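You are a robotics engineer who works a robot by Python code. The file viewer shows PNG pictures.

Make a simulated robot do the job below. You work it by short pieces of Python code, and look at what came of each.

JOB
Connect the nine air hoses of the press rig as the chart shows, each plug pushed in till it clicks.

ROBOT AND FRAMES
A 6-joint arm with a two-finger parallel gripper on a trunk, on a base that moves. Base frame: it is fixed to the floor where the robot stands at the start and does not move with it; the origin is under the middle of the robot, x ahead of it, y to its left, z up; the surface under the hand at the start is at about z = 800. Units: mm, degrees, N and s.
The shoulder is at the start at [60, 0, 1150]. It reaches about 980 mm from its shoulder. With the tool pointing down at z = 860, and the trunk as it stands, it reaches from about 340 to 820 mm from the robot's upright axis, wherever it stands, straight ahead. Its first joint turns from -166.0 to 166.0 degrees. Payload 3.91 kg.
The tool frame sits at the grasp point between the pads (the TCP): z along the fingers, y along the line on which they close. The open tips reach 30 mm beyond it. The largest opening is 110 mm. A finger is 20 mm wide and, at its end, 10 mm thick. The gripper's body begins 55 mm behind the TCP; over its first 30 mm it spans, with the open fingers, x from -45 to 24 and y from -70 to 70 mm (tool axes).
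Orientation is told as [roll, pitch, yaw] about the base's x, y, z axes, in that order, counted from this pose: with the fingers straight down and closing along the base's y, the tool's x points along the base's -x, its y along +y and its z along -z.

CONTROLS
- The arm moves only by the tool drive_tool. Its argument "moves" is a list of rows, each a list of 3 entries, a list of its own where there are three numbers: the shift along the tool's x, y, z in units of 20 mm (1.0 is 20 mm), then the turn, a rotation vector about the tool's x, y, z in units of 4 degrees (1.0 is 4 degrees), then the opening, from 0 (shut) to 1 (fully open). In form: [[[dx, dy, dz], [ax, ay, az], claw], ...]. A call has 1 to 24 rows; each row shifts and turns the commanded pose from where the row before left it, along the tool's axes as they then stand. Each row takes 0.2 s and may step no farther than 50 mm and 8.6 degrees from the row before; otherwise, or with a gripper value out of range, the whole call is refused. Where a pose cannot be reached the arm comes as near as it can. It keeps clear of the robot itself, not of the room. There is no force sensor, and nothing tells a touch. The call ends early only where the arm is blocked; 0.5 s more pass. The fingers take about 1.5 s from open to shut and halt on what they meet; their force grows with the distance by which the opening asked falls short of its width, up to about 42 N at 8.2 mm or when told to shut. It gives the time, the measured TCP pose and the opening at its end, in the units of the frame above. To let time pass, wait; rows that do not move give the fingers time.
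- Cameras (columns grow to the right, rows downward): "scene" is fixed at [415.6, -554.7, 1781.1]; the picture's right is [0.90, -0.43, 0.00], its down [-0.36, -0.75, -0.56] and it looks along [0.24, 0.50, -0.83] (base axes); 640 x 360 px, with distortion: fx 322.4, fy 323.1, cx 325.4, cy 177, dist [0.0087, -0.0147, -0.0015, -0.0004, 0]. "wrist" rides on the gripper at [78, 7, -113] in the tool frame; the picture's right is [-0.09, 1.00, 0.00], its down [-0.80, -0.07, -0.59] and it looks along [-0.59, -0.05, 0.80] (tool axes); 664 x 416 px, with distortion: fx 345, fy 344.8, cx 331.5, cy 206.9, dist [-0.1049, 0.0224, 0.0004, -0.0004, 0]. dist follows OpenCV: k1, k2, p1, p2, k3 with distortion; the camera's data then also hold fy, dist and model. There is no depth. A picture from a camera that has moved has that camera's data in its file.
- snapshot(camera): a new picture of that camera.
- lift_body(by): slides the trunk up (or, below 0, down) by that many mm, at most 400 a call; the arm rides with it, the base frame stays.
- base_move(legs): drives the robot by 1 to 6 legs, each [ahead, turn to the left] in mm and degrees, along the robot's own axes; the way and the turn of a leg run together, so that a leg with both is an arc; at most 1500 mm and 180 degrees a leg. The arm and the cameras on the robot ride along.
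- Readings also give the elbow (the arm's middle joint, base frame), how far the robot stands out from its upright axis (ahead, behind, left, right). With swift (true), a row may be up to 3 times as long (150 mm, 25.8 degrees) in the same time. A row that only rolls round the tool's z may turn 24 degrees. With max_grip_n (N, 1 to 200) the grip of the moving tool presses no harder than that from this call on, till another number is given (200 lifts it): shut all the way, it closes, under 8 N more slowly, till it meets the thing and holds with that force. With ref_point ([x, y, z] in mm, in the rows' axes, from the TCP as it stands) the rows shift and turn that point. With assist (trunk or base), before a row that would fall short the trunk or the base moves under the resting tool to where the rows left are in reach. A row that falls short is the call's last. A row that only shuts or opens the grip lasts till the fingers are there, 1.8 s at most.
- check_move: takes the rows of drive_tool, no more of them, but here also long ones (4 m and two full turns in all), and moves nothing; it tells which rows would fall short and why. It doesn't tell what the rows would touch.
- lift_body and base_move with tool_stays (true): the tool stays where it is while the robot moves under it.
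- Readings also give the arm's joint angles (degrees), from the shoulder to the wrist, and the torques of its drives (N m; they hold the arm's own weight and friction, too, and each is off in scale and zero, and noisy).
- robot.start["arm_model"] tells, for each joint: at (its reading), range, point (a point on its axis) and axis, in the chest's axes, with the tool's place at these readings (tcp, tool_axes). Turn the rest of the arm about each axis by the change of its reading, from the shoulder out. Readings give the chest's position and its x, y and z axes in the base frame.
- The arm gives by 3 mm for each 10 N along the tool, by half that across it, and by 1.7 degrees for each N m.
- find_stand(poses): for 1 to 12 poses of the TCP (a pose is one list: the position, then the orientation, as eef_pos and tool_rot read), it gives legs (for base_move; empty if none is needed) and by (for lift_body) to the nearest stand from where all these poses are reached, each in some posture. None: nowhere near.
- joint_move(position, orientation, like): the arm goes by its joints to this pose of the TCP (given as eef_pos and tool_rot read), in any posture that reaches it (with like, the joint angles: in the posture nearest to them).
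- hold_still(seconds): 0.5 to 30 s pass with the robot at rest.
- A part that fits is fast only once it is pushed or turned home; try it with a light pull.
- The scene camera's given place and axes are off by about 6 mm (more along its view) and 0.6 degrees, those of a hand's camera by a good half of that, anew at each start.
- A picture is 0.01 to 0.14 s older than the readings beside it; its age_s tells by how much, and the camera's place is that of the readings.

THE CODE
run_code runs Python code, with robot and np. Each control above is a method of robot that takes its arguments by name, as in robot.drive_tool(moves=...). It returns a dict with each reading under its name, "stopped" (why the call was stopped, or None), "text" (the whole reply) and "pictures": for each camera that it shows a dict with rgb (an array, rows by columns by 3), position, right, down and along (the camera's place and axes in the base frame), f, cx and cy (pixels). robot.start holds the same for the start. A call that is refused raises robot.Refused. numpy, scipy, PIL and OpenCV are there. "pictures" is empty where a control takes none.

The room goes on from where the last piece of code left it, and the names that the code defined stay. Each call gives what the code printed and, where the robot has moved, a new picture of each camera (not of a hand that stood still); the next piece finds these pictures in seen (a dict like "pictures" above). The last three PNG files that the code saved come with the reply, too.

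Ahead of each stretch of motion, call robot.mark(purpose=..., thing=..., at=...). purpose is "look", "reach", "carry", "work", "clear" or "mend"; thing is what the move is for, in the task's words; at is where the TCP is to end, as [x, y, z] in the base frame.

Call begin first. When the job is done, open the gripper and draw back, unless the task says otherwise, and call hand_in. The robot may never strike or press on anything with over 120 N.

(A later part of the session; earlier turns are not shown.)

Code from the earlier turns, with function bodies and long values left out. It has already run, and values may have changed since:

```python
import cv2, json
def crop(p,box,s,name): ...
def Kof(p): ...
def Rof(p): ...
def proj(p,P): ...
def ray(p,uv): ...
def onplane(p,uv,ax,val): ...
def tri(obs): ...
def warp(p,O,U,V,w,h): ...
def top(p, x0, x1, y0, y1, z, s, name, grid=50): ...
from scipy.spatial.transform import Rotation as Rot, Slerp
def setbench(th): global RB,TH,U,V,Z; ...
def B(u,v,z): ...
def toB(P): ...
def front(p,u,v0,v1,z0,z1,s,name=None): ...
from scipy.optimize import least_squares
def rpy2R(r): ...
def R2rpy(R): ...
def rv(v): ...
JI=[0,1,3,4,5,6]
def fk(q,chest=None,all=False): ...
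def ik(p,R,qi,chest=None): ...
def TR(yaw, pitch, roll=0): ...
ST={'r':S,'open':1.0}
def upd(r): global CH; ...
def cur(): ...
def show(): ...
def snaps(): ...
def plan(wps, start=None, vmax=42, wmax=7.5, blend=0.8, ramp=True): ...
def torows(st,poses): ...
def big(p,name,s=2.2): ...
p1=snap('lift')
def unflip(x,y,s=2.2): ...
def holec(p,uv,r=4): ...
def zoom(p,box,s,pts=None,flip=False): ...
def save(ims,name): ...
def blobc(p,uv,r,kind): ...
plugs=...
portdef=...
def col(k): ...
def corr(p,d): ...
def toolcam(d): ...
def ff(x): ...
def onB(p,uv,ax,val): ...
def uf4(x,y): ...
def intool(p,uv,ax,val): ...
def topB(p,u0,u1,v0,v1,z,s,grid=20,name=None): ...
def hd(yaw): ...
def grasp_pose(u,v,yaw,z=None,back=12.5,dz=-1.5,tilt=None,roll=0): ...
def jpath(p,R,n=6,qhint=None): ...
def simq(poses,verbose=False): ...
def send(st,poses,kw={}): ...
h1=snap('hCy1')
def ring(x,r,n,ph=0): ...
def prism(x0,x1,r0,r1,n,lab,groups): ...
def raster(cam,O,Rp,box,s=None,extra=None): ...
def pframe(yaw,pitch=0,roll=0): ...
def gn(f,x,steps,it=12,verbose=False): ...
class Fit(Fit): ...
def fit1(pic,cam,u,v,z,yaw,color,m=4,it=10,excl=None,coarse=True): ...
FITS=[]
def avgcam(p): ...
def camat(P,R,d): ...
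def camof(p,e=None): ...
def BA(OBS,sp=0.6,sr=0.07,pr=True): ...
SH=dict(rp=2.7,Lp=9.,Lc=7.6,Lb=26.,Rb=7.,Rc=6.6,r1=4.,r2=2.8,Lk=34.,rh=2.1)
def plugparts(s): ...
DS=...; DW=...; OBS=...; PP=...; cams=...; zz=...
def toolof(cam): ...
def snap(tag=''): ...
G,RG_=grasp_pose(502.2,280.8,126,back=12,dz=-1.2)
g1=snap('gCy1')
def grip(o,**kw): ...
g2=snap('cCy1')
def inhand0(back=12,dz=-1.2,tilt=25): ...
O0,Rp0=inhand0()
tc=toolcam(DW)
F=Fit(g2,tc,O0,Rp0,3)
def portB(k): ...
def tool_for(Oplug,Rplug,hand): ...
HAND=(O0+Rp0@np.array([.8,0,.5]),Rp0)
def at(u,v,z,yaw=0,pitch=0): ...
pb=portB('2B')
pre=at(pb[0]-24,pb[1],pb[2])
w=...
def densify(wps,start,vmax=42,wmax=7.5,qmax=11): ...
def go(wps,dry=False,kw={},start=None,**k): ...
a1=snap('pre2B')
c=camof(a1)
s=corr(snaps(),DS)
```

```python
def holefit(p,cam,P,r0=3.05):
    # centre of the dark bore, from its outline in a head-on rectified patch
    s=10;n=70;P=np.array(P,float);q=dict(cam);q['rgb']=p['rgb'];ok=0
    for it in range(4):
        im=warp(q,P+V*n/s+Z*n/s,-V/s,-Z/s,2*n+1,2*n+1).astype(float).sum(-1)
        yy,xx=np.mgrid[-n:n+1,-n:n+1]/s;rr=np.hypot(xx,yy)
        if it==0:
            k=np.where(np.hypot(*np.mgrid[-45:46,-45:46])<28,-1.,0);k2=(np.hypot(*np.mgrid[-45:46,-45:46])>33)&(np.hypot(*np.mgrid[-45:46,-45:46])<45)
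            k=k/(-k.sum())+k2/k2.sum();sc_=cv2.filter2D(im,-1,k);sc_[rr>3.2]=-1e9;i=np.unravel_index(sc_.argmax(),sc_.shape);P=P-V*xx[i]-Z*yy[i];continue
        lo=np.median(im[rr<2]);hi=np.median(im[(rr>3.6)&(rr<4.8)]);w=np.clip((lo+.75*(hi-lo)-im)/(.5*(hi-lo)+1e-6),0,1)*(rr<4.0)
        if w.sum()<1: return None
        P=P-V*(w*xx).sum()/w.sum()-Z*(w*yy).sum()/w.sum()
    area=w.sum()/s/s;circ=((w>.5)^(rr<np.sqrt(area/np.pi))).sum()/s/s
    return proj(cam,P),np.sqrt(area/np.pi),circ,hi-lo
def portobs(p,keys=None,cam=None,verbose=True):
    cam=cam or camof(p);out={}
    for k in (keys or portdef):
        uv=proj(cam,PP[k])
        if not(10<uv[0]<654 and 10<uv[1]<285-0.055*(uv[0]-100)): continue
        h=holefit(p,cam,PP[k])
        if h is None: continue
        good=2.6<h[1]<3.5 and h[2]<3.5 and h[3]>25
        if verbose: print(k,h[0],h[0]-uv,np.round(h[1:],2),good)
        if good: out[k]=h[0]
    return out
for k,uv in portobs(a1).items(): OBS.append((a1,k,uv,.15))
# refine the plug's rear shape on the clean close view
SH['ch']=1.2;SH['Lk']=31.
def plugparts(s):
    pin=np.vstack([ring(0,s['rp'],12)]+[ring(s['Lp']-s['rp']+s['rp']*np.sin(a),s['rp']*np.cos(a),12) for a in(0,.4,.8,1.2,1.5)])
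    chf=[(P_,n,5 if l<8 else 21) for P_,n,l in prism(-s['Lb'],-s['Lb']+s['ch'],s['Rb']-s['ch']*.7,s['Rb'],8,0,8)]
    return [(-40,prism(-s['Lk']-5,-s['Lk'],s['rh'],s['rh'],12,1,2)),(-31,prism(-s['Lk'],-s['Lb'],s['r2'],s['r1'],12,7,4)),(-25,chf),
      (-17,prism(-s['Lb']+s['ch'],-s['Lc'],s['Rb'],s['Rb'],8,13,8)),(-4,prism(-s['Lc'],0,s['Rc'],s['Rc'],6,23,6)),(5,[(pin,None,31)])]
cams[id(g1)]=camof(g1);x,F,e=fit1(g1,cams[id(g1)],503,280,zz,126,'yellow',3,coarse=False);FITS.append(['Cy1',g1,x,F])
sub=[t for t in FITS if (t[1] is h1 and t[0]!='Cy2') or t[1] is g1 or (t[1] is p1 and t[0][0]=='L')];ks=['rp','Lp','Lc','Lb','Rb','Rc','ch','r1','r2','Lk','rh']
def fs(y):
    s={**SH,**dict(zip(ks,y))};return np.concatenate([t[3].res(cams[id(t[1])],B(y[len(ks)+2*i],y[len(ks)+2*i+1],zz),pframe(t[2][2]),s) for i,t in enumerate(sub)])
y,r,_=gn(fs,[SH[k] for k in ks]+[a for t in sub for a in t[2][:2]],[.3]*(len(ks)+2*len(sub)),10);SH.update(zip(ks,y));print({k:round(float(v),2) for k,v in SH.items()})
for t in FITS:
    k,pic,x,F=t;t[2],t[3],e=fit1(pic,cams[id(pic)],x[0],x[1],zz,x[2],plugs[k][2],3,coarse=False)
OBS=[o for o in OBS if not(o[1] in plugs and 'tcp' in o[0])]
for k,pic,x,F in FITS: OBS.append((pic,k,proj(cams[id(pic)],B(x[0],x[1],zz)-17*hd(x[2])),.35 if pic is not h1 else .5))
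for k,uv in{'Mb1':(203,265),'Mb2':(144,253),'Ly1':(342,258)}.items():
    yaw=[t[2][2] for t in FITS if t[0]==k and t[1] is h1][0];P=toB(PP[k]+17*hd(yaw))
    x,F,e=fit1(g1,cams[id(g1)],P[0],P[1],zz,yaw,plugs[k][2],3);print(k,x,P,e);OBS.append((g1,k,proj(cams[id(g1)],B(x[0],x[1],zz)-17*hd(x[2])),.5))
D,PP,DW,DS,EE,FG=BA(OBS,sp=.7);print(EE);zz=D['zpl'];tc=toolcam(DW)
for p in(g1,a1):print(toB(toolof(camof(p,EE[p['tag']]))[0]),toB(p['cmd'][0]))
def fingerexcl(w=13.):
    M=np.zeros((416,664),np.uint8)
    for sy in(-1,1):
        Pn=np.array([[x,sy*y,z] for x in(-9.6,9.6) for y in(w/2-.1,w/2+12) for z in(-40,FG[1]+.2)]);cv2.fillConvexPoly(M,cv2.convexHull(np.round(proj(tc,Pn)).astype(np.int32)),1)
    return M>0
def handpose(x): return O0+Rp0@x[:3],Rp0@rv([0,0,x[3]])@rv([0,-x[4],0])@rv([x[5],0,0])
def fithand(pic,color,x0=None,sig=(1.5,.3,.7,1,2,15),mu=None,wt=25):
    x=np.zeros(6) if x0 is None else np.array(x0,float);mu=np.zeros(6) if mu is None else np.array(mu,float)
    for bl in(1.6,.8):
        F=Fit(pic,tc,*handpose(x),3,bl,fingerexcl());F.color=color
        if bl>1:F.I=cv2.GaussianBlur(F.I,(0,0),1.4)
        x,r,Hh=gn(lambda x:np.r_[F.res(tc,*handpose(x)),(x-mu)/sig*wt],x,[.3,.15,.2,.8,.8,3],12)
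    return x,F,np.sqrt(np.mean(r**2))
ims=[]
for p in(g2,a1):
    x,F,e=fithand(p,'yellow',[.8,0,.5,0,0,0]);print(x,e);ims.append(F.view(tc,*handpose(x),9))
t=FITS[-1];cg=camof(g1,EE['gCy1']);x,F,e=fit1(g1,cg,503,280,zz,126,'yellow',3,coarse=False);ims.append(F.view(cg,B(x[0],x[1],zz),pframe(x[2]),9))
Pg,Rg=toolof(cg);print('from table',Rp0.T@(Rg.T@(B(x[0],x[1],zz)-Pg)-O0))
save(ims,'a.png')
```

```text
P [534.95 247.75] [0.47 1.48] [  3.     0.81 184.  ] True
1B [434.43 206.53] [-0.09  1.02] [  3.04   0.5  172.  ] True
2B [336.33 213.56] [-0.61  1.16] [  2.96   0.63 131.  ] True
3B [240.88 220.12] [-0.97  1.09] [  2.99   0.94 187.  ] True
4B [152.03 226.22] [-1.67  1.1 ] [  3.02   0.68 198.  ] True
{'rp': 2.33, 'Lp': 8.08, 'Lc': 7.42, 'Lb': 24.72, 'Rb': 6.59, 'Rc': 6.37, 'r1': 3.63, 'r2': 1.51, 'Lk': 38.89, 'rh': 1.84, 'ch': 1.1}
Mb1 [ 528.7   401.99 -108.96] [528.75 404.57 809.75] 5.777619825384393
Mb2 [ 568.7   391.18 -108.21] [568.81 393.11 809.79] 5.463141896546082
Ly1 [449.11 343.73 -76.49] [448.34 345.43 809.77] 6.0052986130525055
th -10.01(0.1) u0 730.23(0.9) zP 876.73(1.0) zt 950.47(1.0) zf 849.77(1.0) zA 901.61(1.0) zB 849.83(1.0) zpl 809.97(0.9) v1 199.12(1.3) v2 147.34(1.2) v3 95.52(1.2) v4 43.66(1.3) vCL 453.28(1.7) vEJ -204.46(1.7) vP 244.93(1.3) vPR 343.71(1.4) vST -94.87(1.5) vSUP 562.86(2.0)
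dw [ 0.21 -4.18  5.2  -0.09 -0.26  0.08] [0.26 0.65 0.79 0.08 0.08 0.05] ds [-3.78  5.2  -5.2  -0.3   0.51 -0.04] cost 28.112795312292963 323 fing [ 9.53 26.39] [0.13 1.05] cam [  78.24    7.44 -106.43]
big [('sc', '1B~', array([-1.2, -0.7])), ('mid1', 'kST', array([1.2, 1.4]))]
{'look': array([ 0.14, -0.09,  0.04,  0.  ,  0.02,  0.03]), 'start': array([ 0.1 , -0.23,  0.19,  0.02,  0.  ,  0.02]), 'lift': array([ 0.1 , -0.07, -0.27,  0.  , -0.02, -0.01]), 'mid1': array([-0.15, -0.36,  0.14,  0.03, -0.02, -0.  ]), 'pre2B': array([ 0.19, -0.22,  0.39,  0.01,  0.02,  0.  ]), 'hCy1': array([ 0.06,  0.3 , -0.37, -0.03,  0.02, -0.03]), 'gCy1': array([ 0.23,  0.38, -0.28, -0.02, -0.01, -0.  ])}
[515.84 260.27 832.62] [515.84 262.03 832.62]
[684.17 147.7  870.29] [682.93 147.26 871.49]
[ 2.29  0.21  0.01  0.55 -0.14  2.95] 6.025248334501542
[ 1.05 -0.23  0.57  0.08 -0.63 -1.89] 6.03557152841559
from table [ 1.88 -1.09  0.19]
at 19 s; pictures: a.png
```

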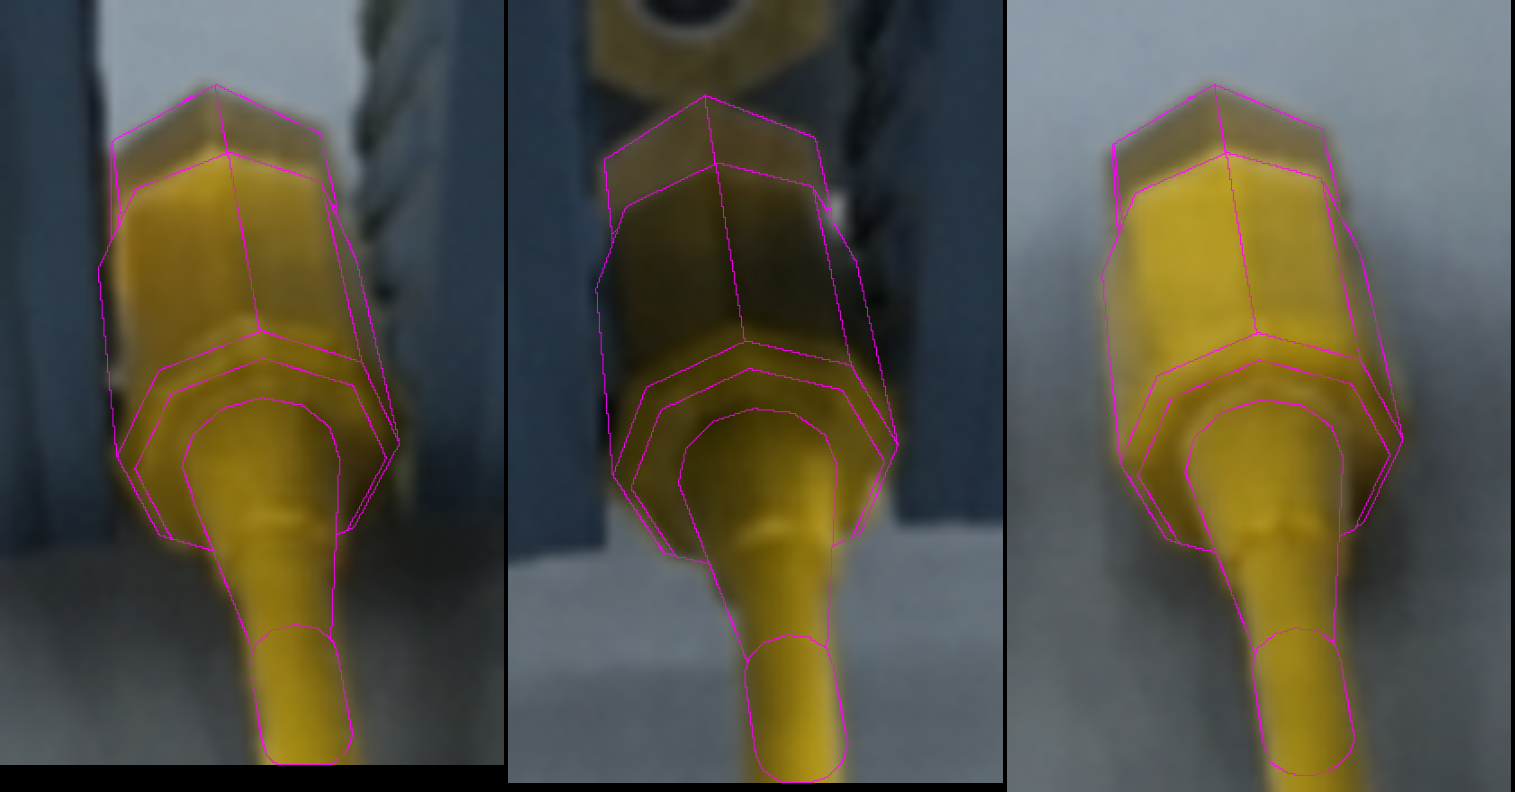

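```python
SH.update(r2=2.7,Lk=31.,rh=2.0,Lp=9.)
def locate(p,keys=None,verbose=False,extra=None):
    # tool pose relative to the rig from the port bores in this picture, with the readings as a prior
    P0,R0_=avgcam(p);ob=portobs(p,keys,verbose=verbose)
    if extra: ob.update(extra)
    p['ob']=ob
    if not ob: print('no ports');return P0,R0_
    X=np.array([PP[k] for k in ob]);uv=np.array(list(ob.values()))
    def f(x): return np.r_[((proj(camat(P0+x[:3],rv(x[3:])@R0_,DW),X)-uv)/.15).ravel(),x[:3]/.7,x[3:]/.07]
    r=least_squares(f,np.zeros(6),loss='soft_l1',f_scale=2.5)
    print('locate',list(ob),'shift',toB(r.x[:3]),r.x[3:],'res',np.round(np.abs(r.fun[:-6]).max()*.15,2))
    return P0+r.x[:3],rv(r.x[3:])@R0_
def plugrel(T,k,hand=None):
    O,Rp=hand or HAND;P,R=T;a=toB(R@Rp[:,0])
    print('plug-port',toB(P+R@O-PP[k]),'yaw %.2f pitch %.2f'%(np.degrees(np.arctan2(a[1],a[0])),np.degrees(np.arcsin(a[2]))));return toB(P+R@O-PP[k])
HAND=handpose(np.array([1.7,0,.25,0,0,0]))
T=locate(a1);plugrel(T,'2B');pb=portB('2B')
robot.mark(purpose='work',thing='push the yellow plug into valve 2 port B',at=at(*pb)[0].tolist())
go([(*at(pb[0]-11,pb[1],pb[2]),None,8)],start=T,blend=.5)
a2=snap('m2B');T=locate(a2,verbose=True);plugrel(T,'2B');print(toB(ST['cmd'][0]),toB(T[0]))
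save([zoom(a2,(270,120,400,250),7,proj(camat(*T,DW),PP['2B']))],'b.png')
```

```text
locate ['P', '1B', '2B', '3B', '4B'] shift [ 0.25  0.23 -0.39] [ 0.01 -0.    0.01] res 0.06
plug-port [-21.22   0.49  -2.15] yaw 0.10 pitch -0.09
n 3 maxerr 0.0 min [ -4.26  37.2   96.95 -17.11  20.6   27.82] max [ -4.02  37.89  98.8  -16.15  21.58  28.92] step 1.2
err [ 2.16 -1.14 -1.4 ] [-0.07, 0.11, 0.16]
t 20.2 stop None B [696.52 146.07 871.  ] rot [-0.1, -24.9, -9.8] w 12.8 q [-3.8, 38.1, 0.0, 96.7, -15.6, 21.7, 27.0] tq [0.44, -16.92, 0.13, -10.63, 0.03, -0.49, 0.05]
P [546.94 235.8 ] [ 0.3 -0.4] [  2.99   0.65 171.  ] True
1B [441.17 193.52] [ 0.99 -0.13] [  3.01   0.74 167.  ] True
2B [339.24 202.2 ] [2.38 1.12] [  2.33   7.25 104.  ] False
3B [238.67 207.98] [ 2.27 -0.45] [  2.96   1.   183.  ] True
4B [146.06 214.82] [ 2.58 -0.51] [  2.97   0.74 187.  ] True
locate ['P', '1B', '3B', '4B'] shift [-0.94 -0.81  0.63] [-0.04  0.01  0.01] res 0.05
plug-port [-11.    -1.43  -0.32] yaw 0.11 pitch -0.09
[694.36 147.21 872.4 ] [694.39 145.77 872.11]
at 20 s; pictures: scene, wrist, b.png
```

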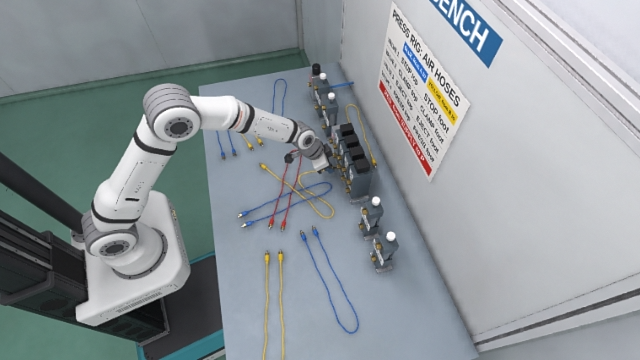

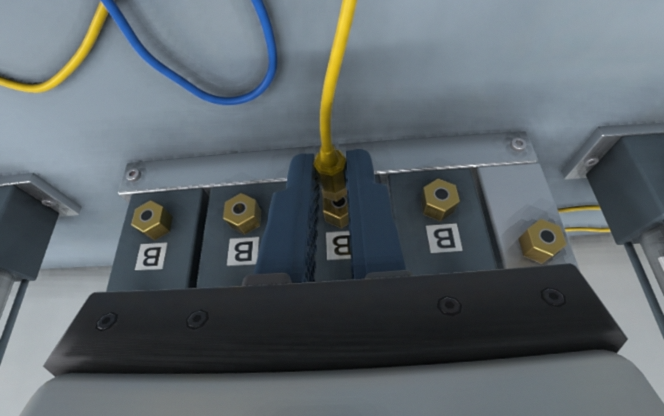

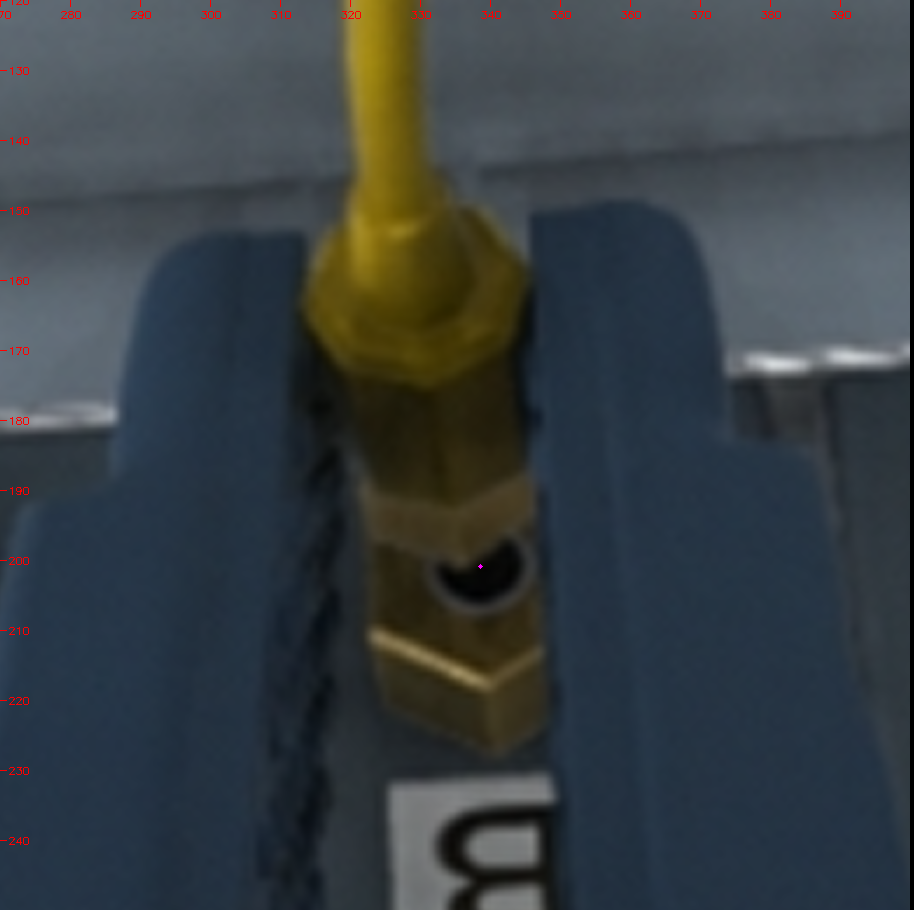

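```python
go([(*at(pb[0]-9.8,pb[1],pb[2]),None,8)],start=T,blend=.2)
a3=snap('m2Bb');T=locate(a3);plugrel(T,'2B');print(toB(ST['cmd'][0]),toB(T[0]))
save([zoom(a3,(270,120,400,250),7,proj(camat(*T,DW),PP['2B']))],'b.png')
```

```text
n 1 maxerr 0.0 min [ -4.    38.04  96.67 -16.07  21.7   27.  ] max [ -3.8   38.1   96.7  -15.6   21.7   27.71] step 0.7
err [ 1.06 -0.    0.6 ] [-0.16, 0.13, -0.28]
t 20.7 stop None B [696.62 147.2  873.  ] rot [-0.2, -24.9, -10.2] w 12.8 q [-4.0, 38.1, 0.0, 96.5, -16.3, 22.0, 28.2] tq [0.95, -16.72, 0.11, -10.6, 0.02, -0.48, 0.04]
locate ['P', '1B', '3B', '4B'] shift [-1.01 -0.12  0.78] [ 0.02 -0.   -0.06] res 0.09
plug-port [-10.66   0.15   0.51] yaw -0.24 pitch -0.10
[695.56 147.21 872.4 ] [694.73 147.5  872.95]
at 21 s; pictures: scene, wrist, b.png
```

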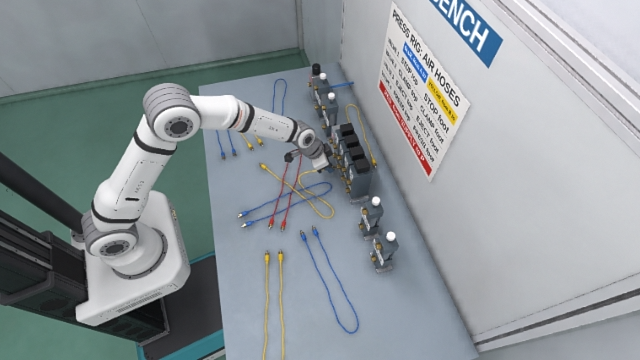

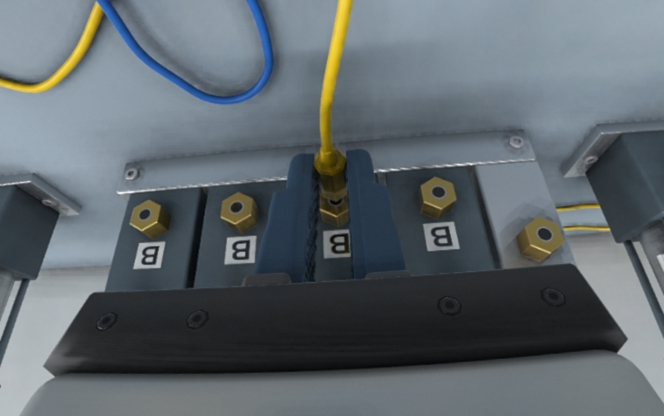

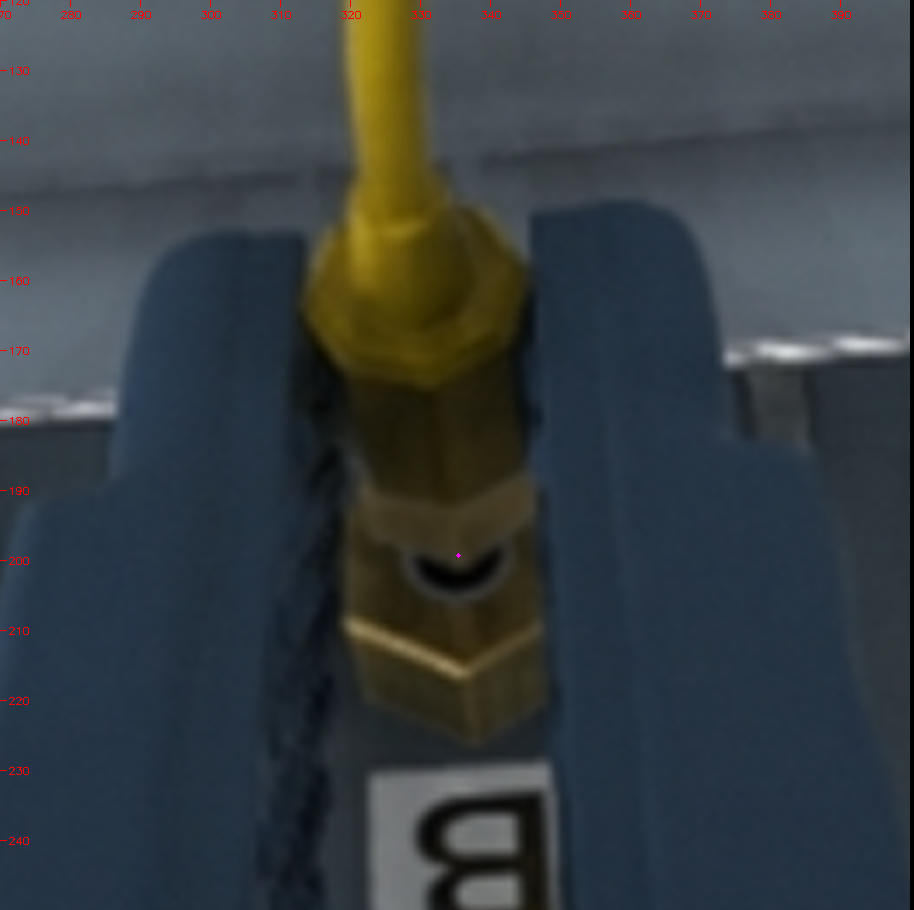

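```python
def lin(d,n,o=None,kw={}):
    # straight relative move by d (bench axes) in n rows
    p,R=ST['cmd'];dd=B(*d);o=ST['open'] if o is None else o
    return send((p,R),[(p+dd*(i+1)/n,R,o) for i in range(n)],kw)
lin((12.3,0,-.3),5)
a4=snap('in2B');T=locate(a4);plugrel(T,'2B');print(toB(ST['cmd'][0]),toB(T[0]))
x,F,e=fithand(a4,'yellow',[1.7,0,.25,0,0,0],mu=[1.7,0,.25,0,0,0]);print(x);plugrel(T,'2B',handpose(x))
save([zoom(a4,(270,120,400,250),7,proj(camat(*T,DW),PP['2B'])),F.view(tc,*handpose(x),9)],'b.png')
```

```text
err [-3.36  0.27  0.5 ] [-0.0, 0.51, -0.34]
t 22.1 stop None B [704.49 147.47 872.6 ] rot [-0.1, -24.5, -10.3] w 12.8 q [-3.8, 39.3, 0.0, 94.0, -15.0, 23.5, 26.6] tq [2.08, -16.04, -0.02, -14.1, -0.08, -2.53, 0.0]
locate ['P', '1B', '3B', '4B'] shift [-1.68 -0.14  1.49] [-0.02  0.01 -0.07] res 0.15
plug-port [-1.57 -0.19  1.5 ] yaw -0.33 pitch -0.31
[707.86 147.21 872.1 ] [703.92 147.19 874.03]
[ 0.81 -0.43  4.3   0.24  9.68 -2.9 ]
plug-port [-2.44 -0.62  5.56] yaw -0.08 pitch 9.37
at 22 s; pictures: scene, wrist, b.png
```

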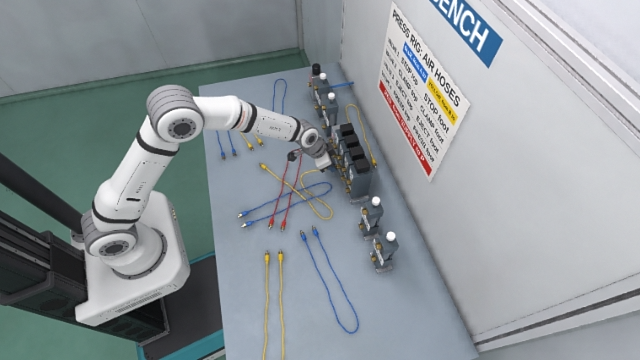

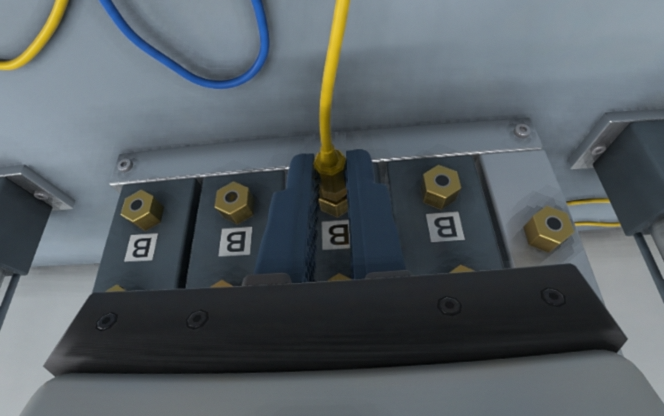

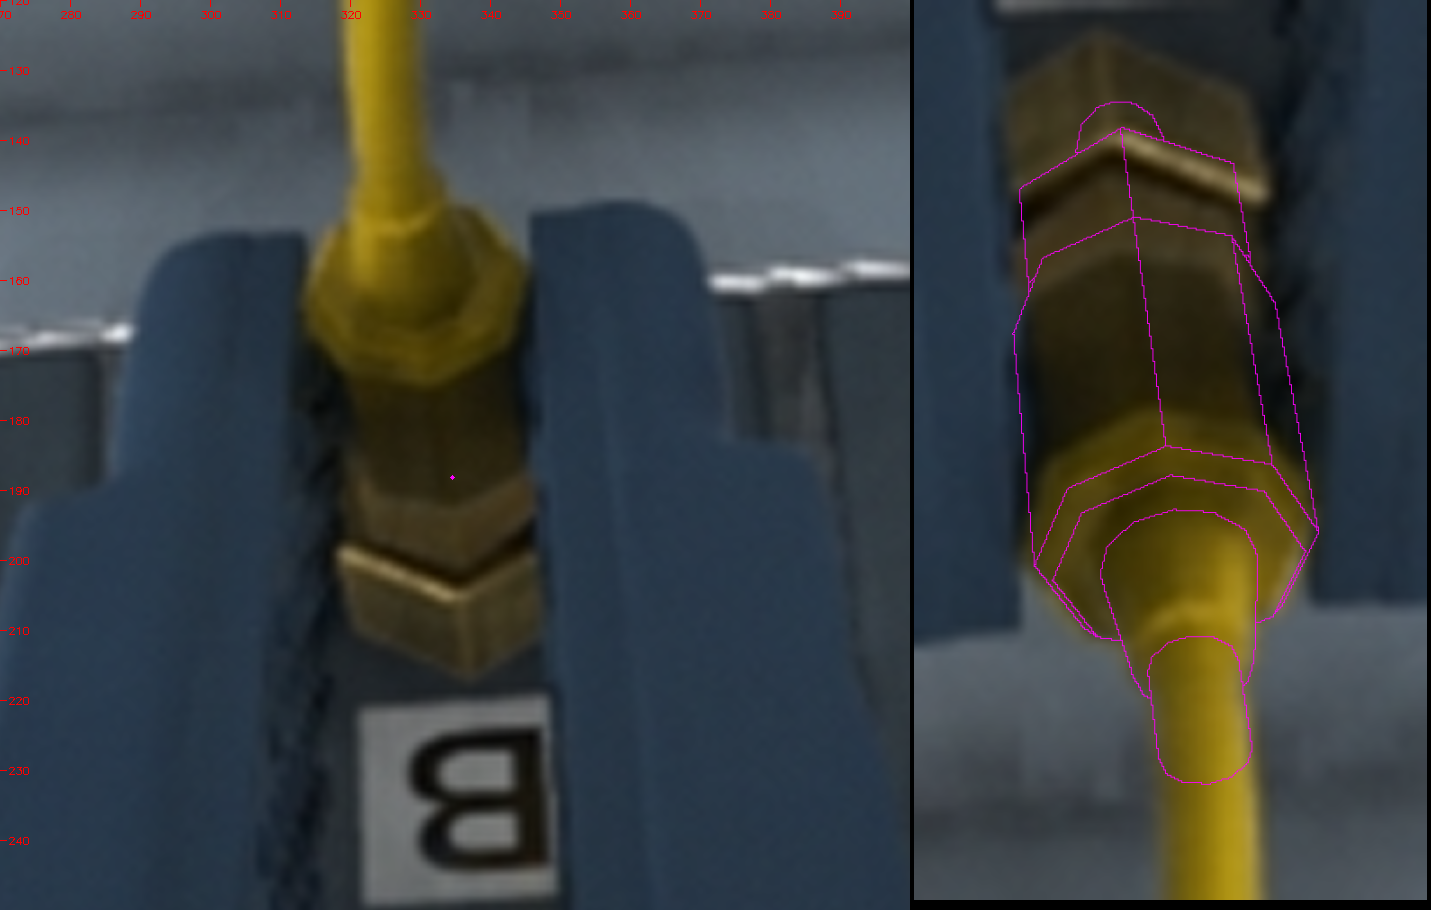

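```python
def jac(q,pt):
    J=[];q=np.array(q,float);p0,R0_=fk(q);l=R0_.T@(pt-p0)
    for i in JI:
        d=np.zeros(7);d[i]=.01;p,R=fk(q+d);J.append((p+R@l-pt)/np.radians(.01)/1000)
    return np.array(J)
def force(tq0):
    r=ST['r'];P,R=cur();J=jac(r['joint angles'],P+R@HAND[0]);d=(np.array(r['joint torques'])-np.array(tq0))[JI]
    w=1/np.array([.35,.5,.4,.15,.15,.1]);f=np.linalg.lstsq(J*w[:,None],d*w,rcond=None)[0];print('push force (bench axes)',toB(f),'res',J@f-d);return toB(f)
TQ0=[0.7,-16.9,0.11,-10.7,0.02,-0.5,0.04];force(TQ0)
lin((3,0,-.8),2);force(TQ0)
a5=snap('in2Bb');T=locate(a5);plugrel(T,'2B');print(toB(ST['cmd'][0]),toB(T[0]))
save([zoom(a4,(300,140,370,230),10),zoom(a5,(300,140,370,230),10)],'b.png')
```

```text
push force (bench axes) [12.17  0.7  -4.07] res [-0.18  0.13 -0.19 -0.22  0.07  0.04]
err [-5.63 -0.42  3.  ] [0.02, 0.61, -0.34]
t 22.8 stop None B [705.22 146.79 874.3 ] rot [-0.1, -24.4, -10.3] w 12.8 q [-3.7, 39.6, 0.0, 93.5, -14.5, 24.0, 26.1] tq [2.16, -16.45, 0.0, -16.53, -0.39, -3.68, 0.02]
push force (bench axes) [18.29  1.62 -4.7 ] res [-0.05  0.08 -0.14 -0.04  0.04  0.01]
locate ['P', '1B', '3B', '4B'] shift [-2.6   0.24  0.6 ] [-0.02  0.02 -0.06] res 0.14
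plug-port [-0.85 -0.2   1.45] yaw -0.32 pitch -0.42
[710.86 147.21 871.3 ] [704.68 147.19 874.02]
at 23 s; pictures: scene, wrist, b.png
```

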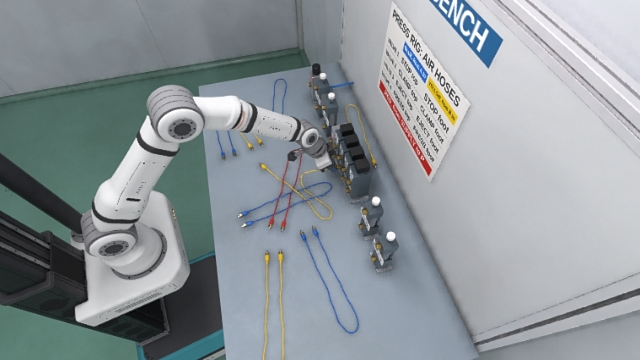

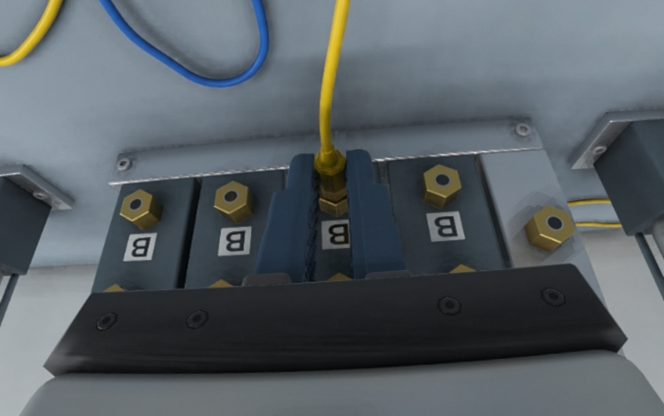

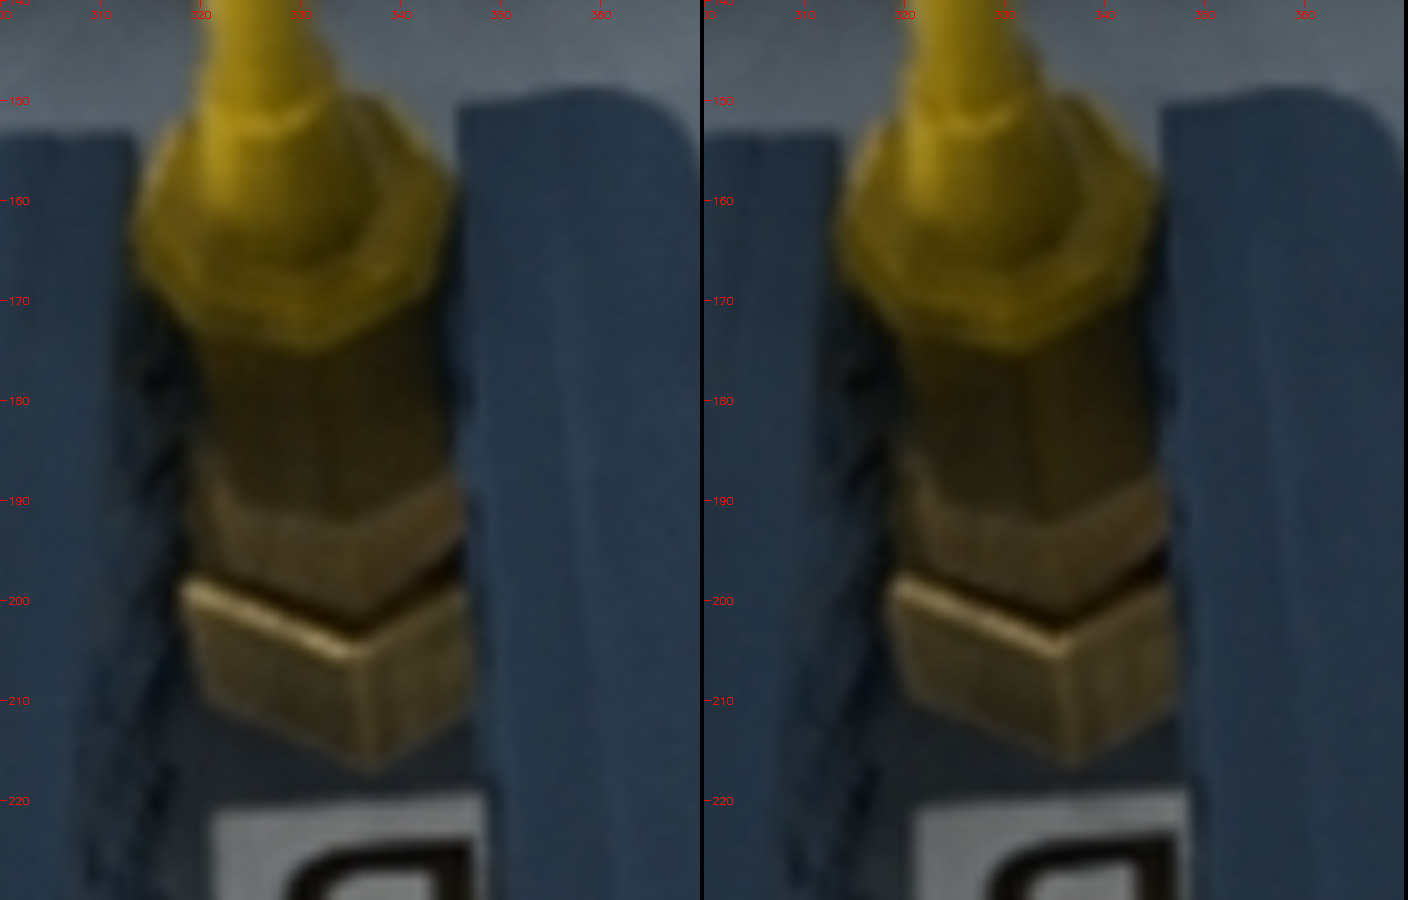

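```python
robot.mark(purpose='work',thing='light pull on the yellow plug in valve 2 port B',at=(ST['cmd'][0]-8*U).tolist())
lin((-8,0,2.5),3);force(TQ0)
a6=snap('pull2B');T=locate(a6);plugrel(T,'2B');print(toB(ST['cmd'][0]),toB(T[0]))
save([zoom(a5,(300,140,370,230),10),zoom(a6,(300,140,370,230),10)],'b.png')
```

```text
err [ 2.17 -0.45  0.2 ] [0.0, -0.0, -0.3]
t 23.5 stop None B [705.03 146.76 874.  ] rot [0.0, -25.0, -10.3] w 12.8 q [-3.8, 39.0, 0.0, 94.5, -15.4, 22.9, 27.2] tq [0.03, -17.4, -0.05, -9.64, 0.22, -0.4, -0.02]
push force (bench axes) [-2.17  0.75  0.75] res [-0.13  0.27 -0.52 -0.08  0.15  0.05]
locate ['P', '1B', '3B', '4B'] shift [ 0.05 -0.19  0.24] [ 0.01  0.01 -0.09] res 0.13
plug-port [-0.89 -0.19  1.42] yaw -0.33 pitch -0.04
[702.86 147.21 873.8 ] [704.49 147.17 873.83]
at 24 s; pictures: scene, wrist, b.png
```

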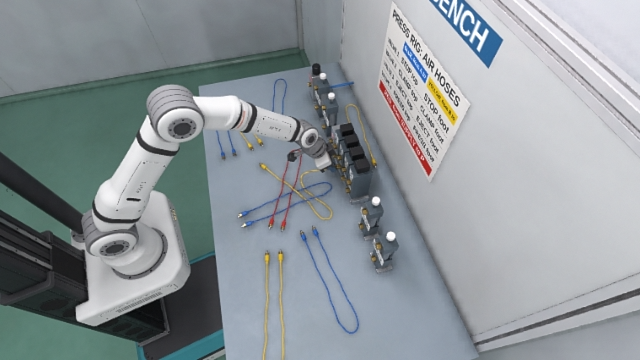

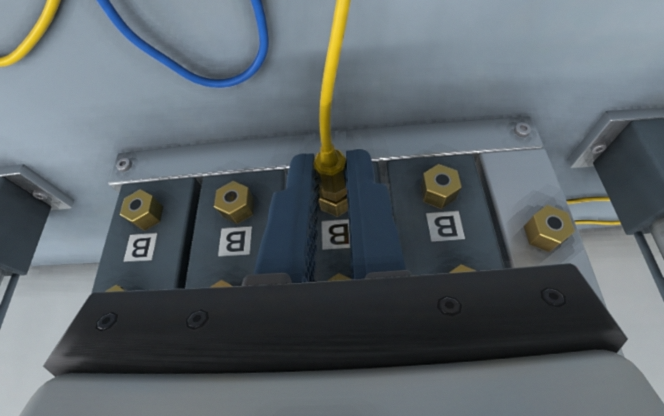

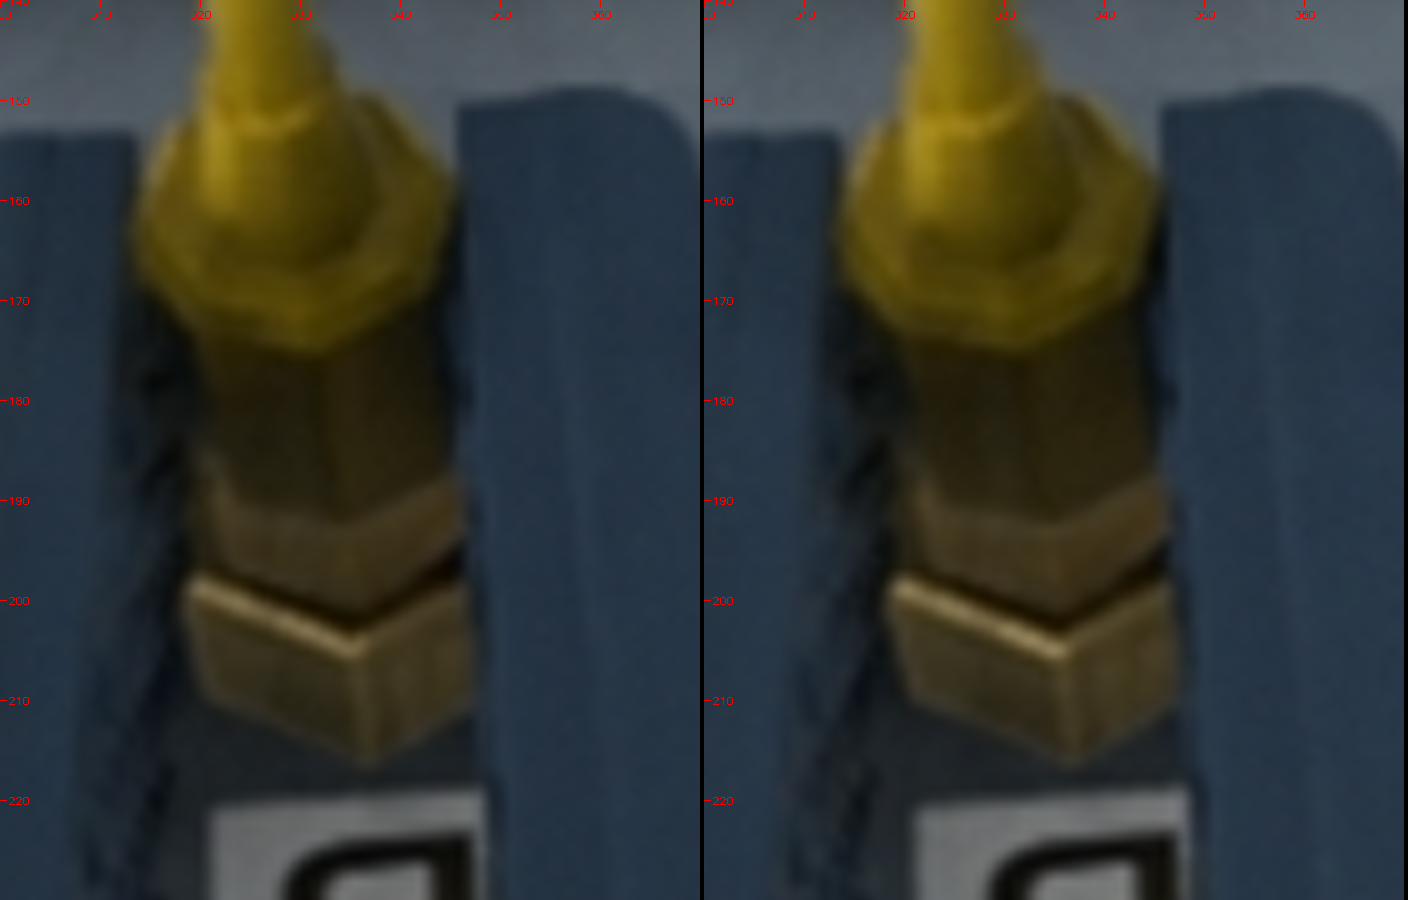

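```python
lin((-2.2,0,0),1);force(TQ0)
a7=snap('pull2Bb');T=locate(a7);plugrel(T,'2B');print(toB(ST['cmd'][0]),toB(T[0]))
save([zoom(a5,(300,140,370,230),10),zoom(a7,(300,140,370,230),10)],'b.png')
```

```text
err [ 3.34 -1.55 -1.  ] [0.16, -0.64, -0.17]
t 24.2 stop None B [704.   145.66 872.8 ] rot [0.3, -25.6, -10.3] w 12.8 q [-3.7, 38.7, 0.0, 95.2, -15.7, 21.7, 27.3] tq [0.97, -16.42, -0.02, -5.29, 0.33, 1.55, 0.07]
push force (bench axes) [-11.52  -2.49   1.31] res [-0.16  0.39 -0.78 -0.09  0.22  0.01]
locate ['P', '1B', '3B', '4B'] shift [0.9  0.07 0.42] [ 0.02 -0.01 -0.05] res 0.09
plug-port [-1.26 -0.19  1.43] yaw -0.16 pitch 0.39
[700.66 147.21 873.8 ] [703.94 147.02 873.65]
at 24 s; pictures: scene, wrist, b.png
```

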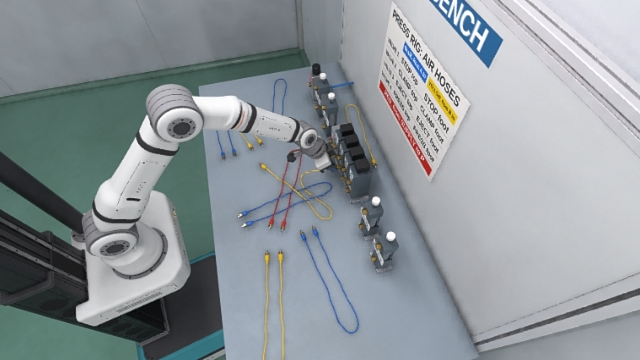

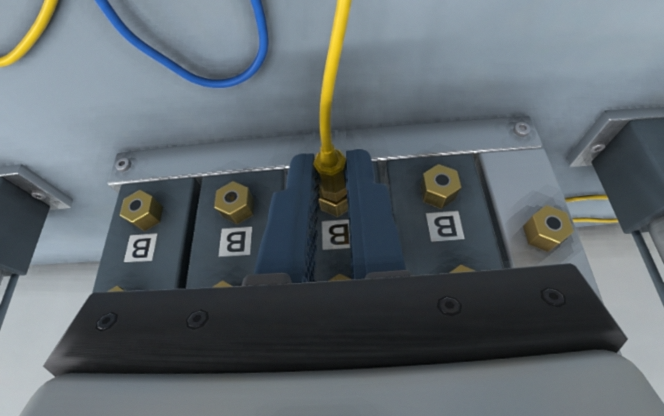

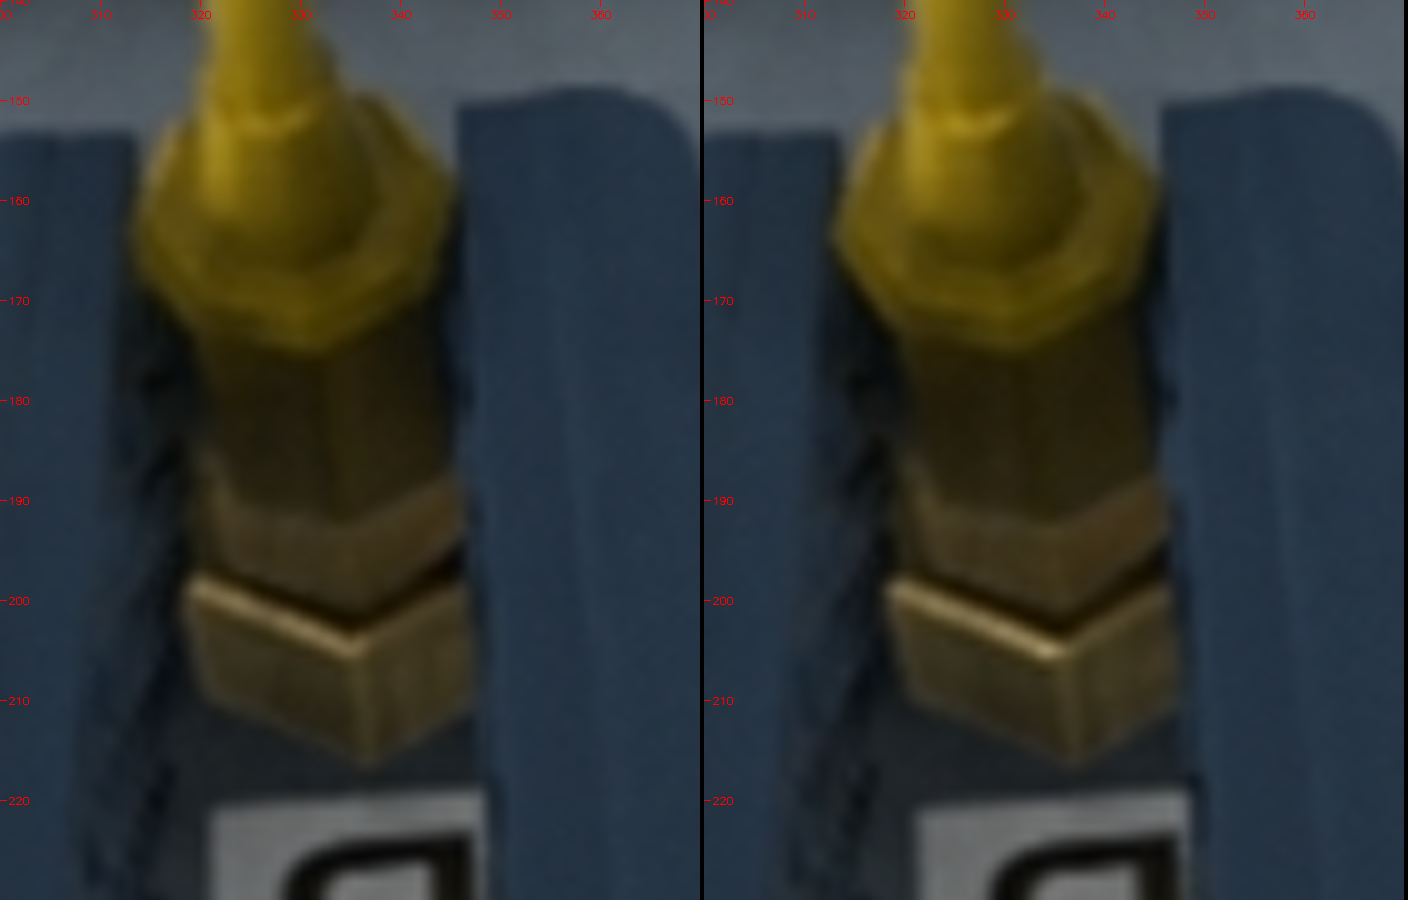

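```python
BIAS=np.array([0.9,0.2,-1.35])
def hoverpose(u,v,yaw,h=45,**k):
    G,R=grasp_pose(u,v,yaw,back=12.5,dz=-1.6,**k);return G-h*R[:,2],R
def release(o=.3):
    p,R=ST['cmd'];p=p+2.8*U
    send(ST['cmd'],[(p,R,0.),(p,R,o)])
def away(h=40):
    p,R=ST['cmd'];return (p-h*R[:,2]-6*U,R,None,25)
robot.mark(purpose='clear',thing='yellow plug in valve 2 port B',at=away()[0].tolist())
release()
r1=snap('rel2B');T=locate(r1);plugrel(T,'2B')
ST['cmd']=(T[0],ST['cmd'][1])
H,R=hoverpose(470.2,261,124.5)
robot.mark(purpose='reach',thing='second plug of the centre yellow hose',at=H.tolist())
go([away(),(B(590,190,930),TR(45,22),None),(H-20*R[:,2]+[0,0,10],TR(115,25),None),(H,R,None)])
h=snap('hCy2');c=camof(h);x,F,e=fit1(h,c,470.2,261,zz,124.5,'yellow',3);print(x,e)
save([zoom(r1,(300,140,370,230),9),F.view(c,B(x[0],x[1],zz),pframe(x[2]),8)],'b.png')
```

```text
err [ 0.51 -1.35  1.2 ] [-0.18, 0.03, -0.28]
t 25.0 stop None B [703.97 145.86 875.  ] rot [-0.2, -25.0, -10.2] w 33.4 q [-3.7, 38.8, 0.0, 94.8, -15.4, 22.8, 26.9] tq [1.02, -16.68, -0.08, -10.88, 0.15, -0.46, 0.01]
locate ['P', '1B', '3B', '4B'] shift [-0.59 -0.24  0.26] [-0.    0.   -0.04] res 0.08
plug-port [-2.38 -0.82  2.07] yaw -0.19 pitch 0.00
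n 22 maxerr 0.0 min [  -6.54   24.24   94.8   -15.4    22.75 -129.95] max [ -3.45  38.8  111.5   35.46  51.72  26.9 ] step 11.2
err [ 2.06  2.18 -1.2 ] [0.39, -0.12, -0.23]
t 29.9 stop None B [496.46 227.97 871.8 ] rot [-0.3, -25.3, 114.4] w 33.4 q [-6.6, 31.8, 0.0, 109.0, 31.2, 51.6, -130.1] tq [1.02, -14.73, 0.05, -8.35, 0.53, 0.25, 0.06]
[470.59 259.71 125.08] 8.987731212621734
at 30 s; pictures: scene, wrist, b.png
```

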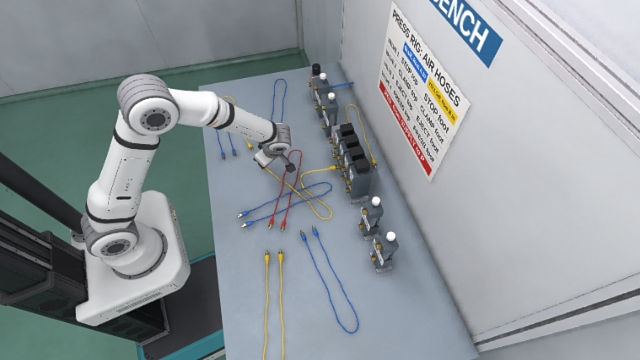

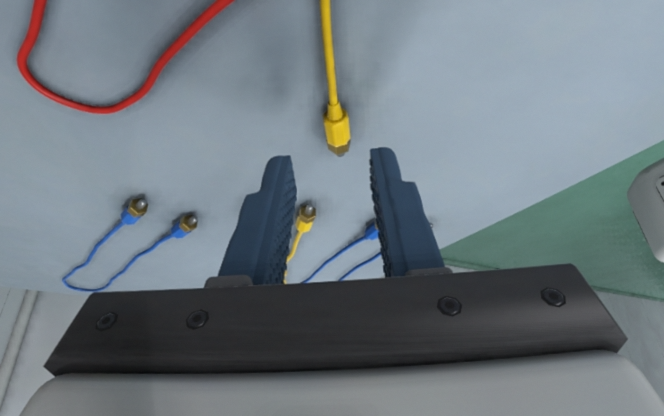

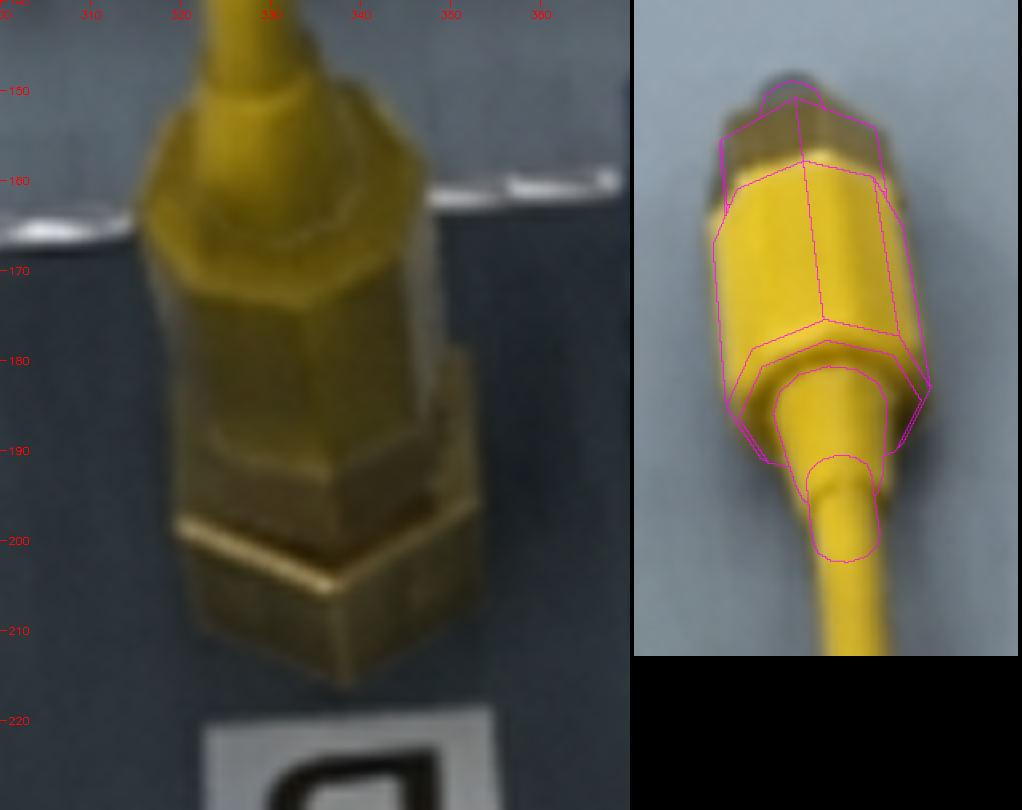

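```python
def fitT(pic,cam,u,v,yaw,color,z=None,excl=None,rolls=range(0,180,15),search=0):
    z=zz if z is None else z
    x,F,e=fit1(pic,cam,u,v,z,yaw,color,3,excl=excl)
    best=None;out=[]
    for ro in rolls:
        y,r,_=gn(lambda y:F.res(cam,B(y[0],y[1],z),pframe(y[2],0,y[3])),np.r_[x,ro],[.35,.35,1.2,4],3);out.append((r@r,y))
    out.sort(key=lambda t:t[0])
    for _,y in out[:3]:
        y,r,_=gn(lambda y:F.res(cam,B(y[0],y[1],z),pframe(y[2],0,y[3])),y,[.3,.3,1,3],10)
        if best is None or r@r<best[0]:best=(r@r,y,np.sqrt(np.mean(r**2)))
    y=best[1];return y,F.view(cam,B(y[0],y[1],z),pframe(y[2],0,y[3]),8),best[2]
y,im,e=fitT(h,c,470.2,261,124.5,'yellow');print(y,e)
T=locate(r1);cr=camat(*T,DW);pb=portB('2B')
F=Fit(r1,cr,B(*pb),pframe(0),2,.8);yy,r,_=gn(lambda y:F.res(cr,B(pb[0]+y[0],pb[1]+y[1],pb[2]),pframe(y[2],y[3],y[4])),[0,0,0,0,0],[.3,.2,1,1,3]);print(yy)
save([im,F.view(cr,B(*pb),pframe(0),8),F.view(cr,B(pb[0]+yy[0],pb[1]+yy[1],pb[2]),pframe(*yy[2:]),8)],'a.png')
for p in(a2,a3,a6,r1):
    for k,uv in p['ob'].items():OBS.append((p,k,uv,.15))
a6['cmd']=None
D,PP,DW,DS,EE,FG=BA(OBS,sp=.7);zz=D['zpl'];tc=toolcam(DW)
```

```text
[470.58 259.59 125.09  18.2 ] 8.488864932115412
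locate ['P', '1B', '3B', '4B'] shift [-0.59 -0.24  0.26] [-0.    0.   -0.04] res 0.08
[  5.45  -0.73   0.74  11.49 -12.  ]
th -9.98(0.1) u0 731.12(0.7) zP 876.39(0.9) zt 950.26(0.9) zf 849.36(0.9) zA 901.30(0.9) zB 849.41(0.9) zpl 809.97(0.9) v1 198.96(1.2) v2 147.09(1.2) v3 95.17(1.2) v4 43.25(1.2) vCL 453.60(1.6) vEJ -205.39(1.5) vP 244.89(1.3) vPR 343.82(1.4) vST -95.60(1.3) vSUP 563.36(1.9)
dw [ 0.14 -4.08  5.04 -0.09 -0.24  0.07] [0.23 0.62 0.77 0.07 0.07 0.05] ds [-2.42  4.93 -6.84 -0.31  0.47 -0.05] cost 31.02660941963653 379 fing [ 9.54 26.23] [0.13 1.03] cam [  78.26    7.37 -106.62]
big [('sc', '1B~', array([-1.1, -0.7])), ('mid1', 'kST', array([1.3, 1.4]))]
at 30 s; pictures: a.png
```

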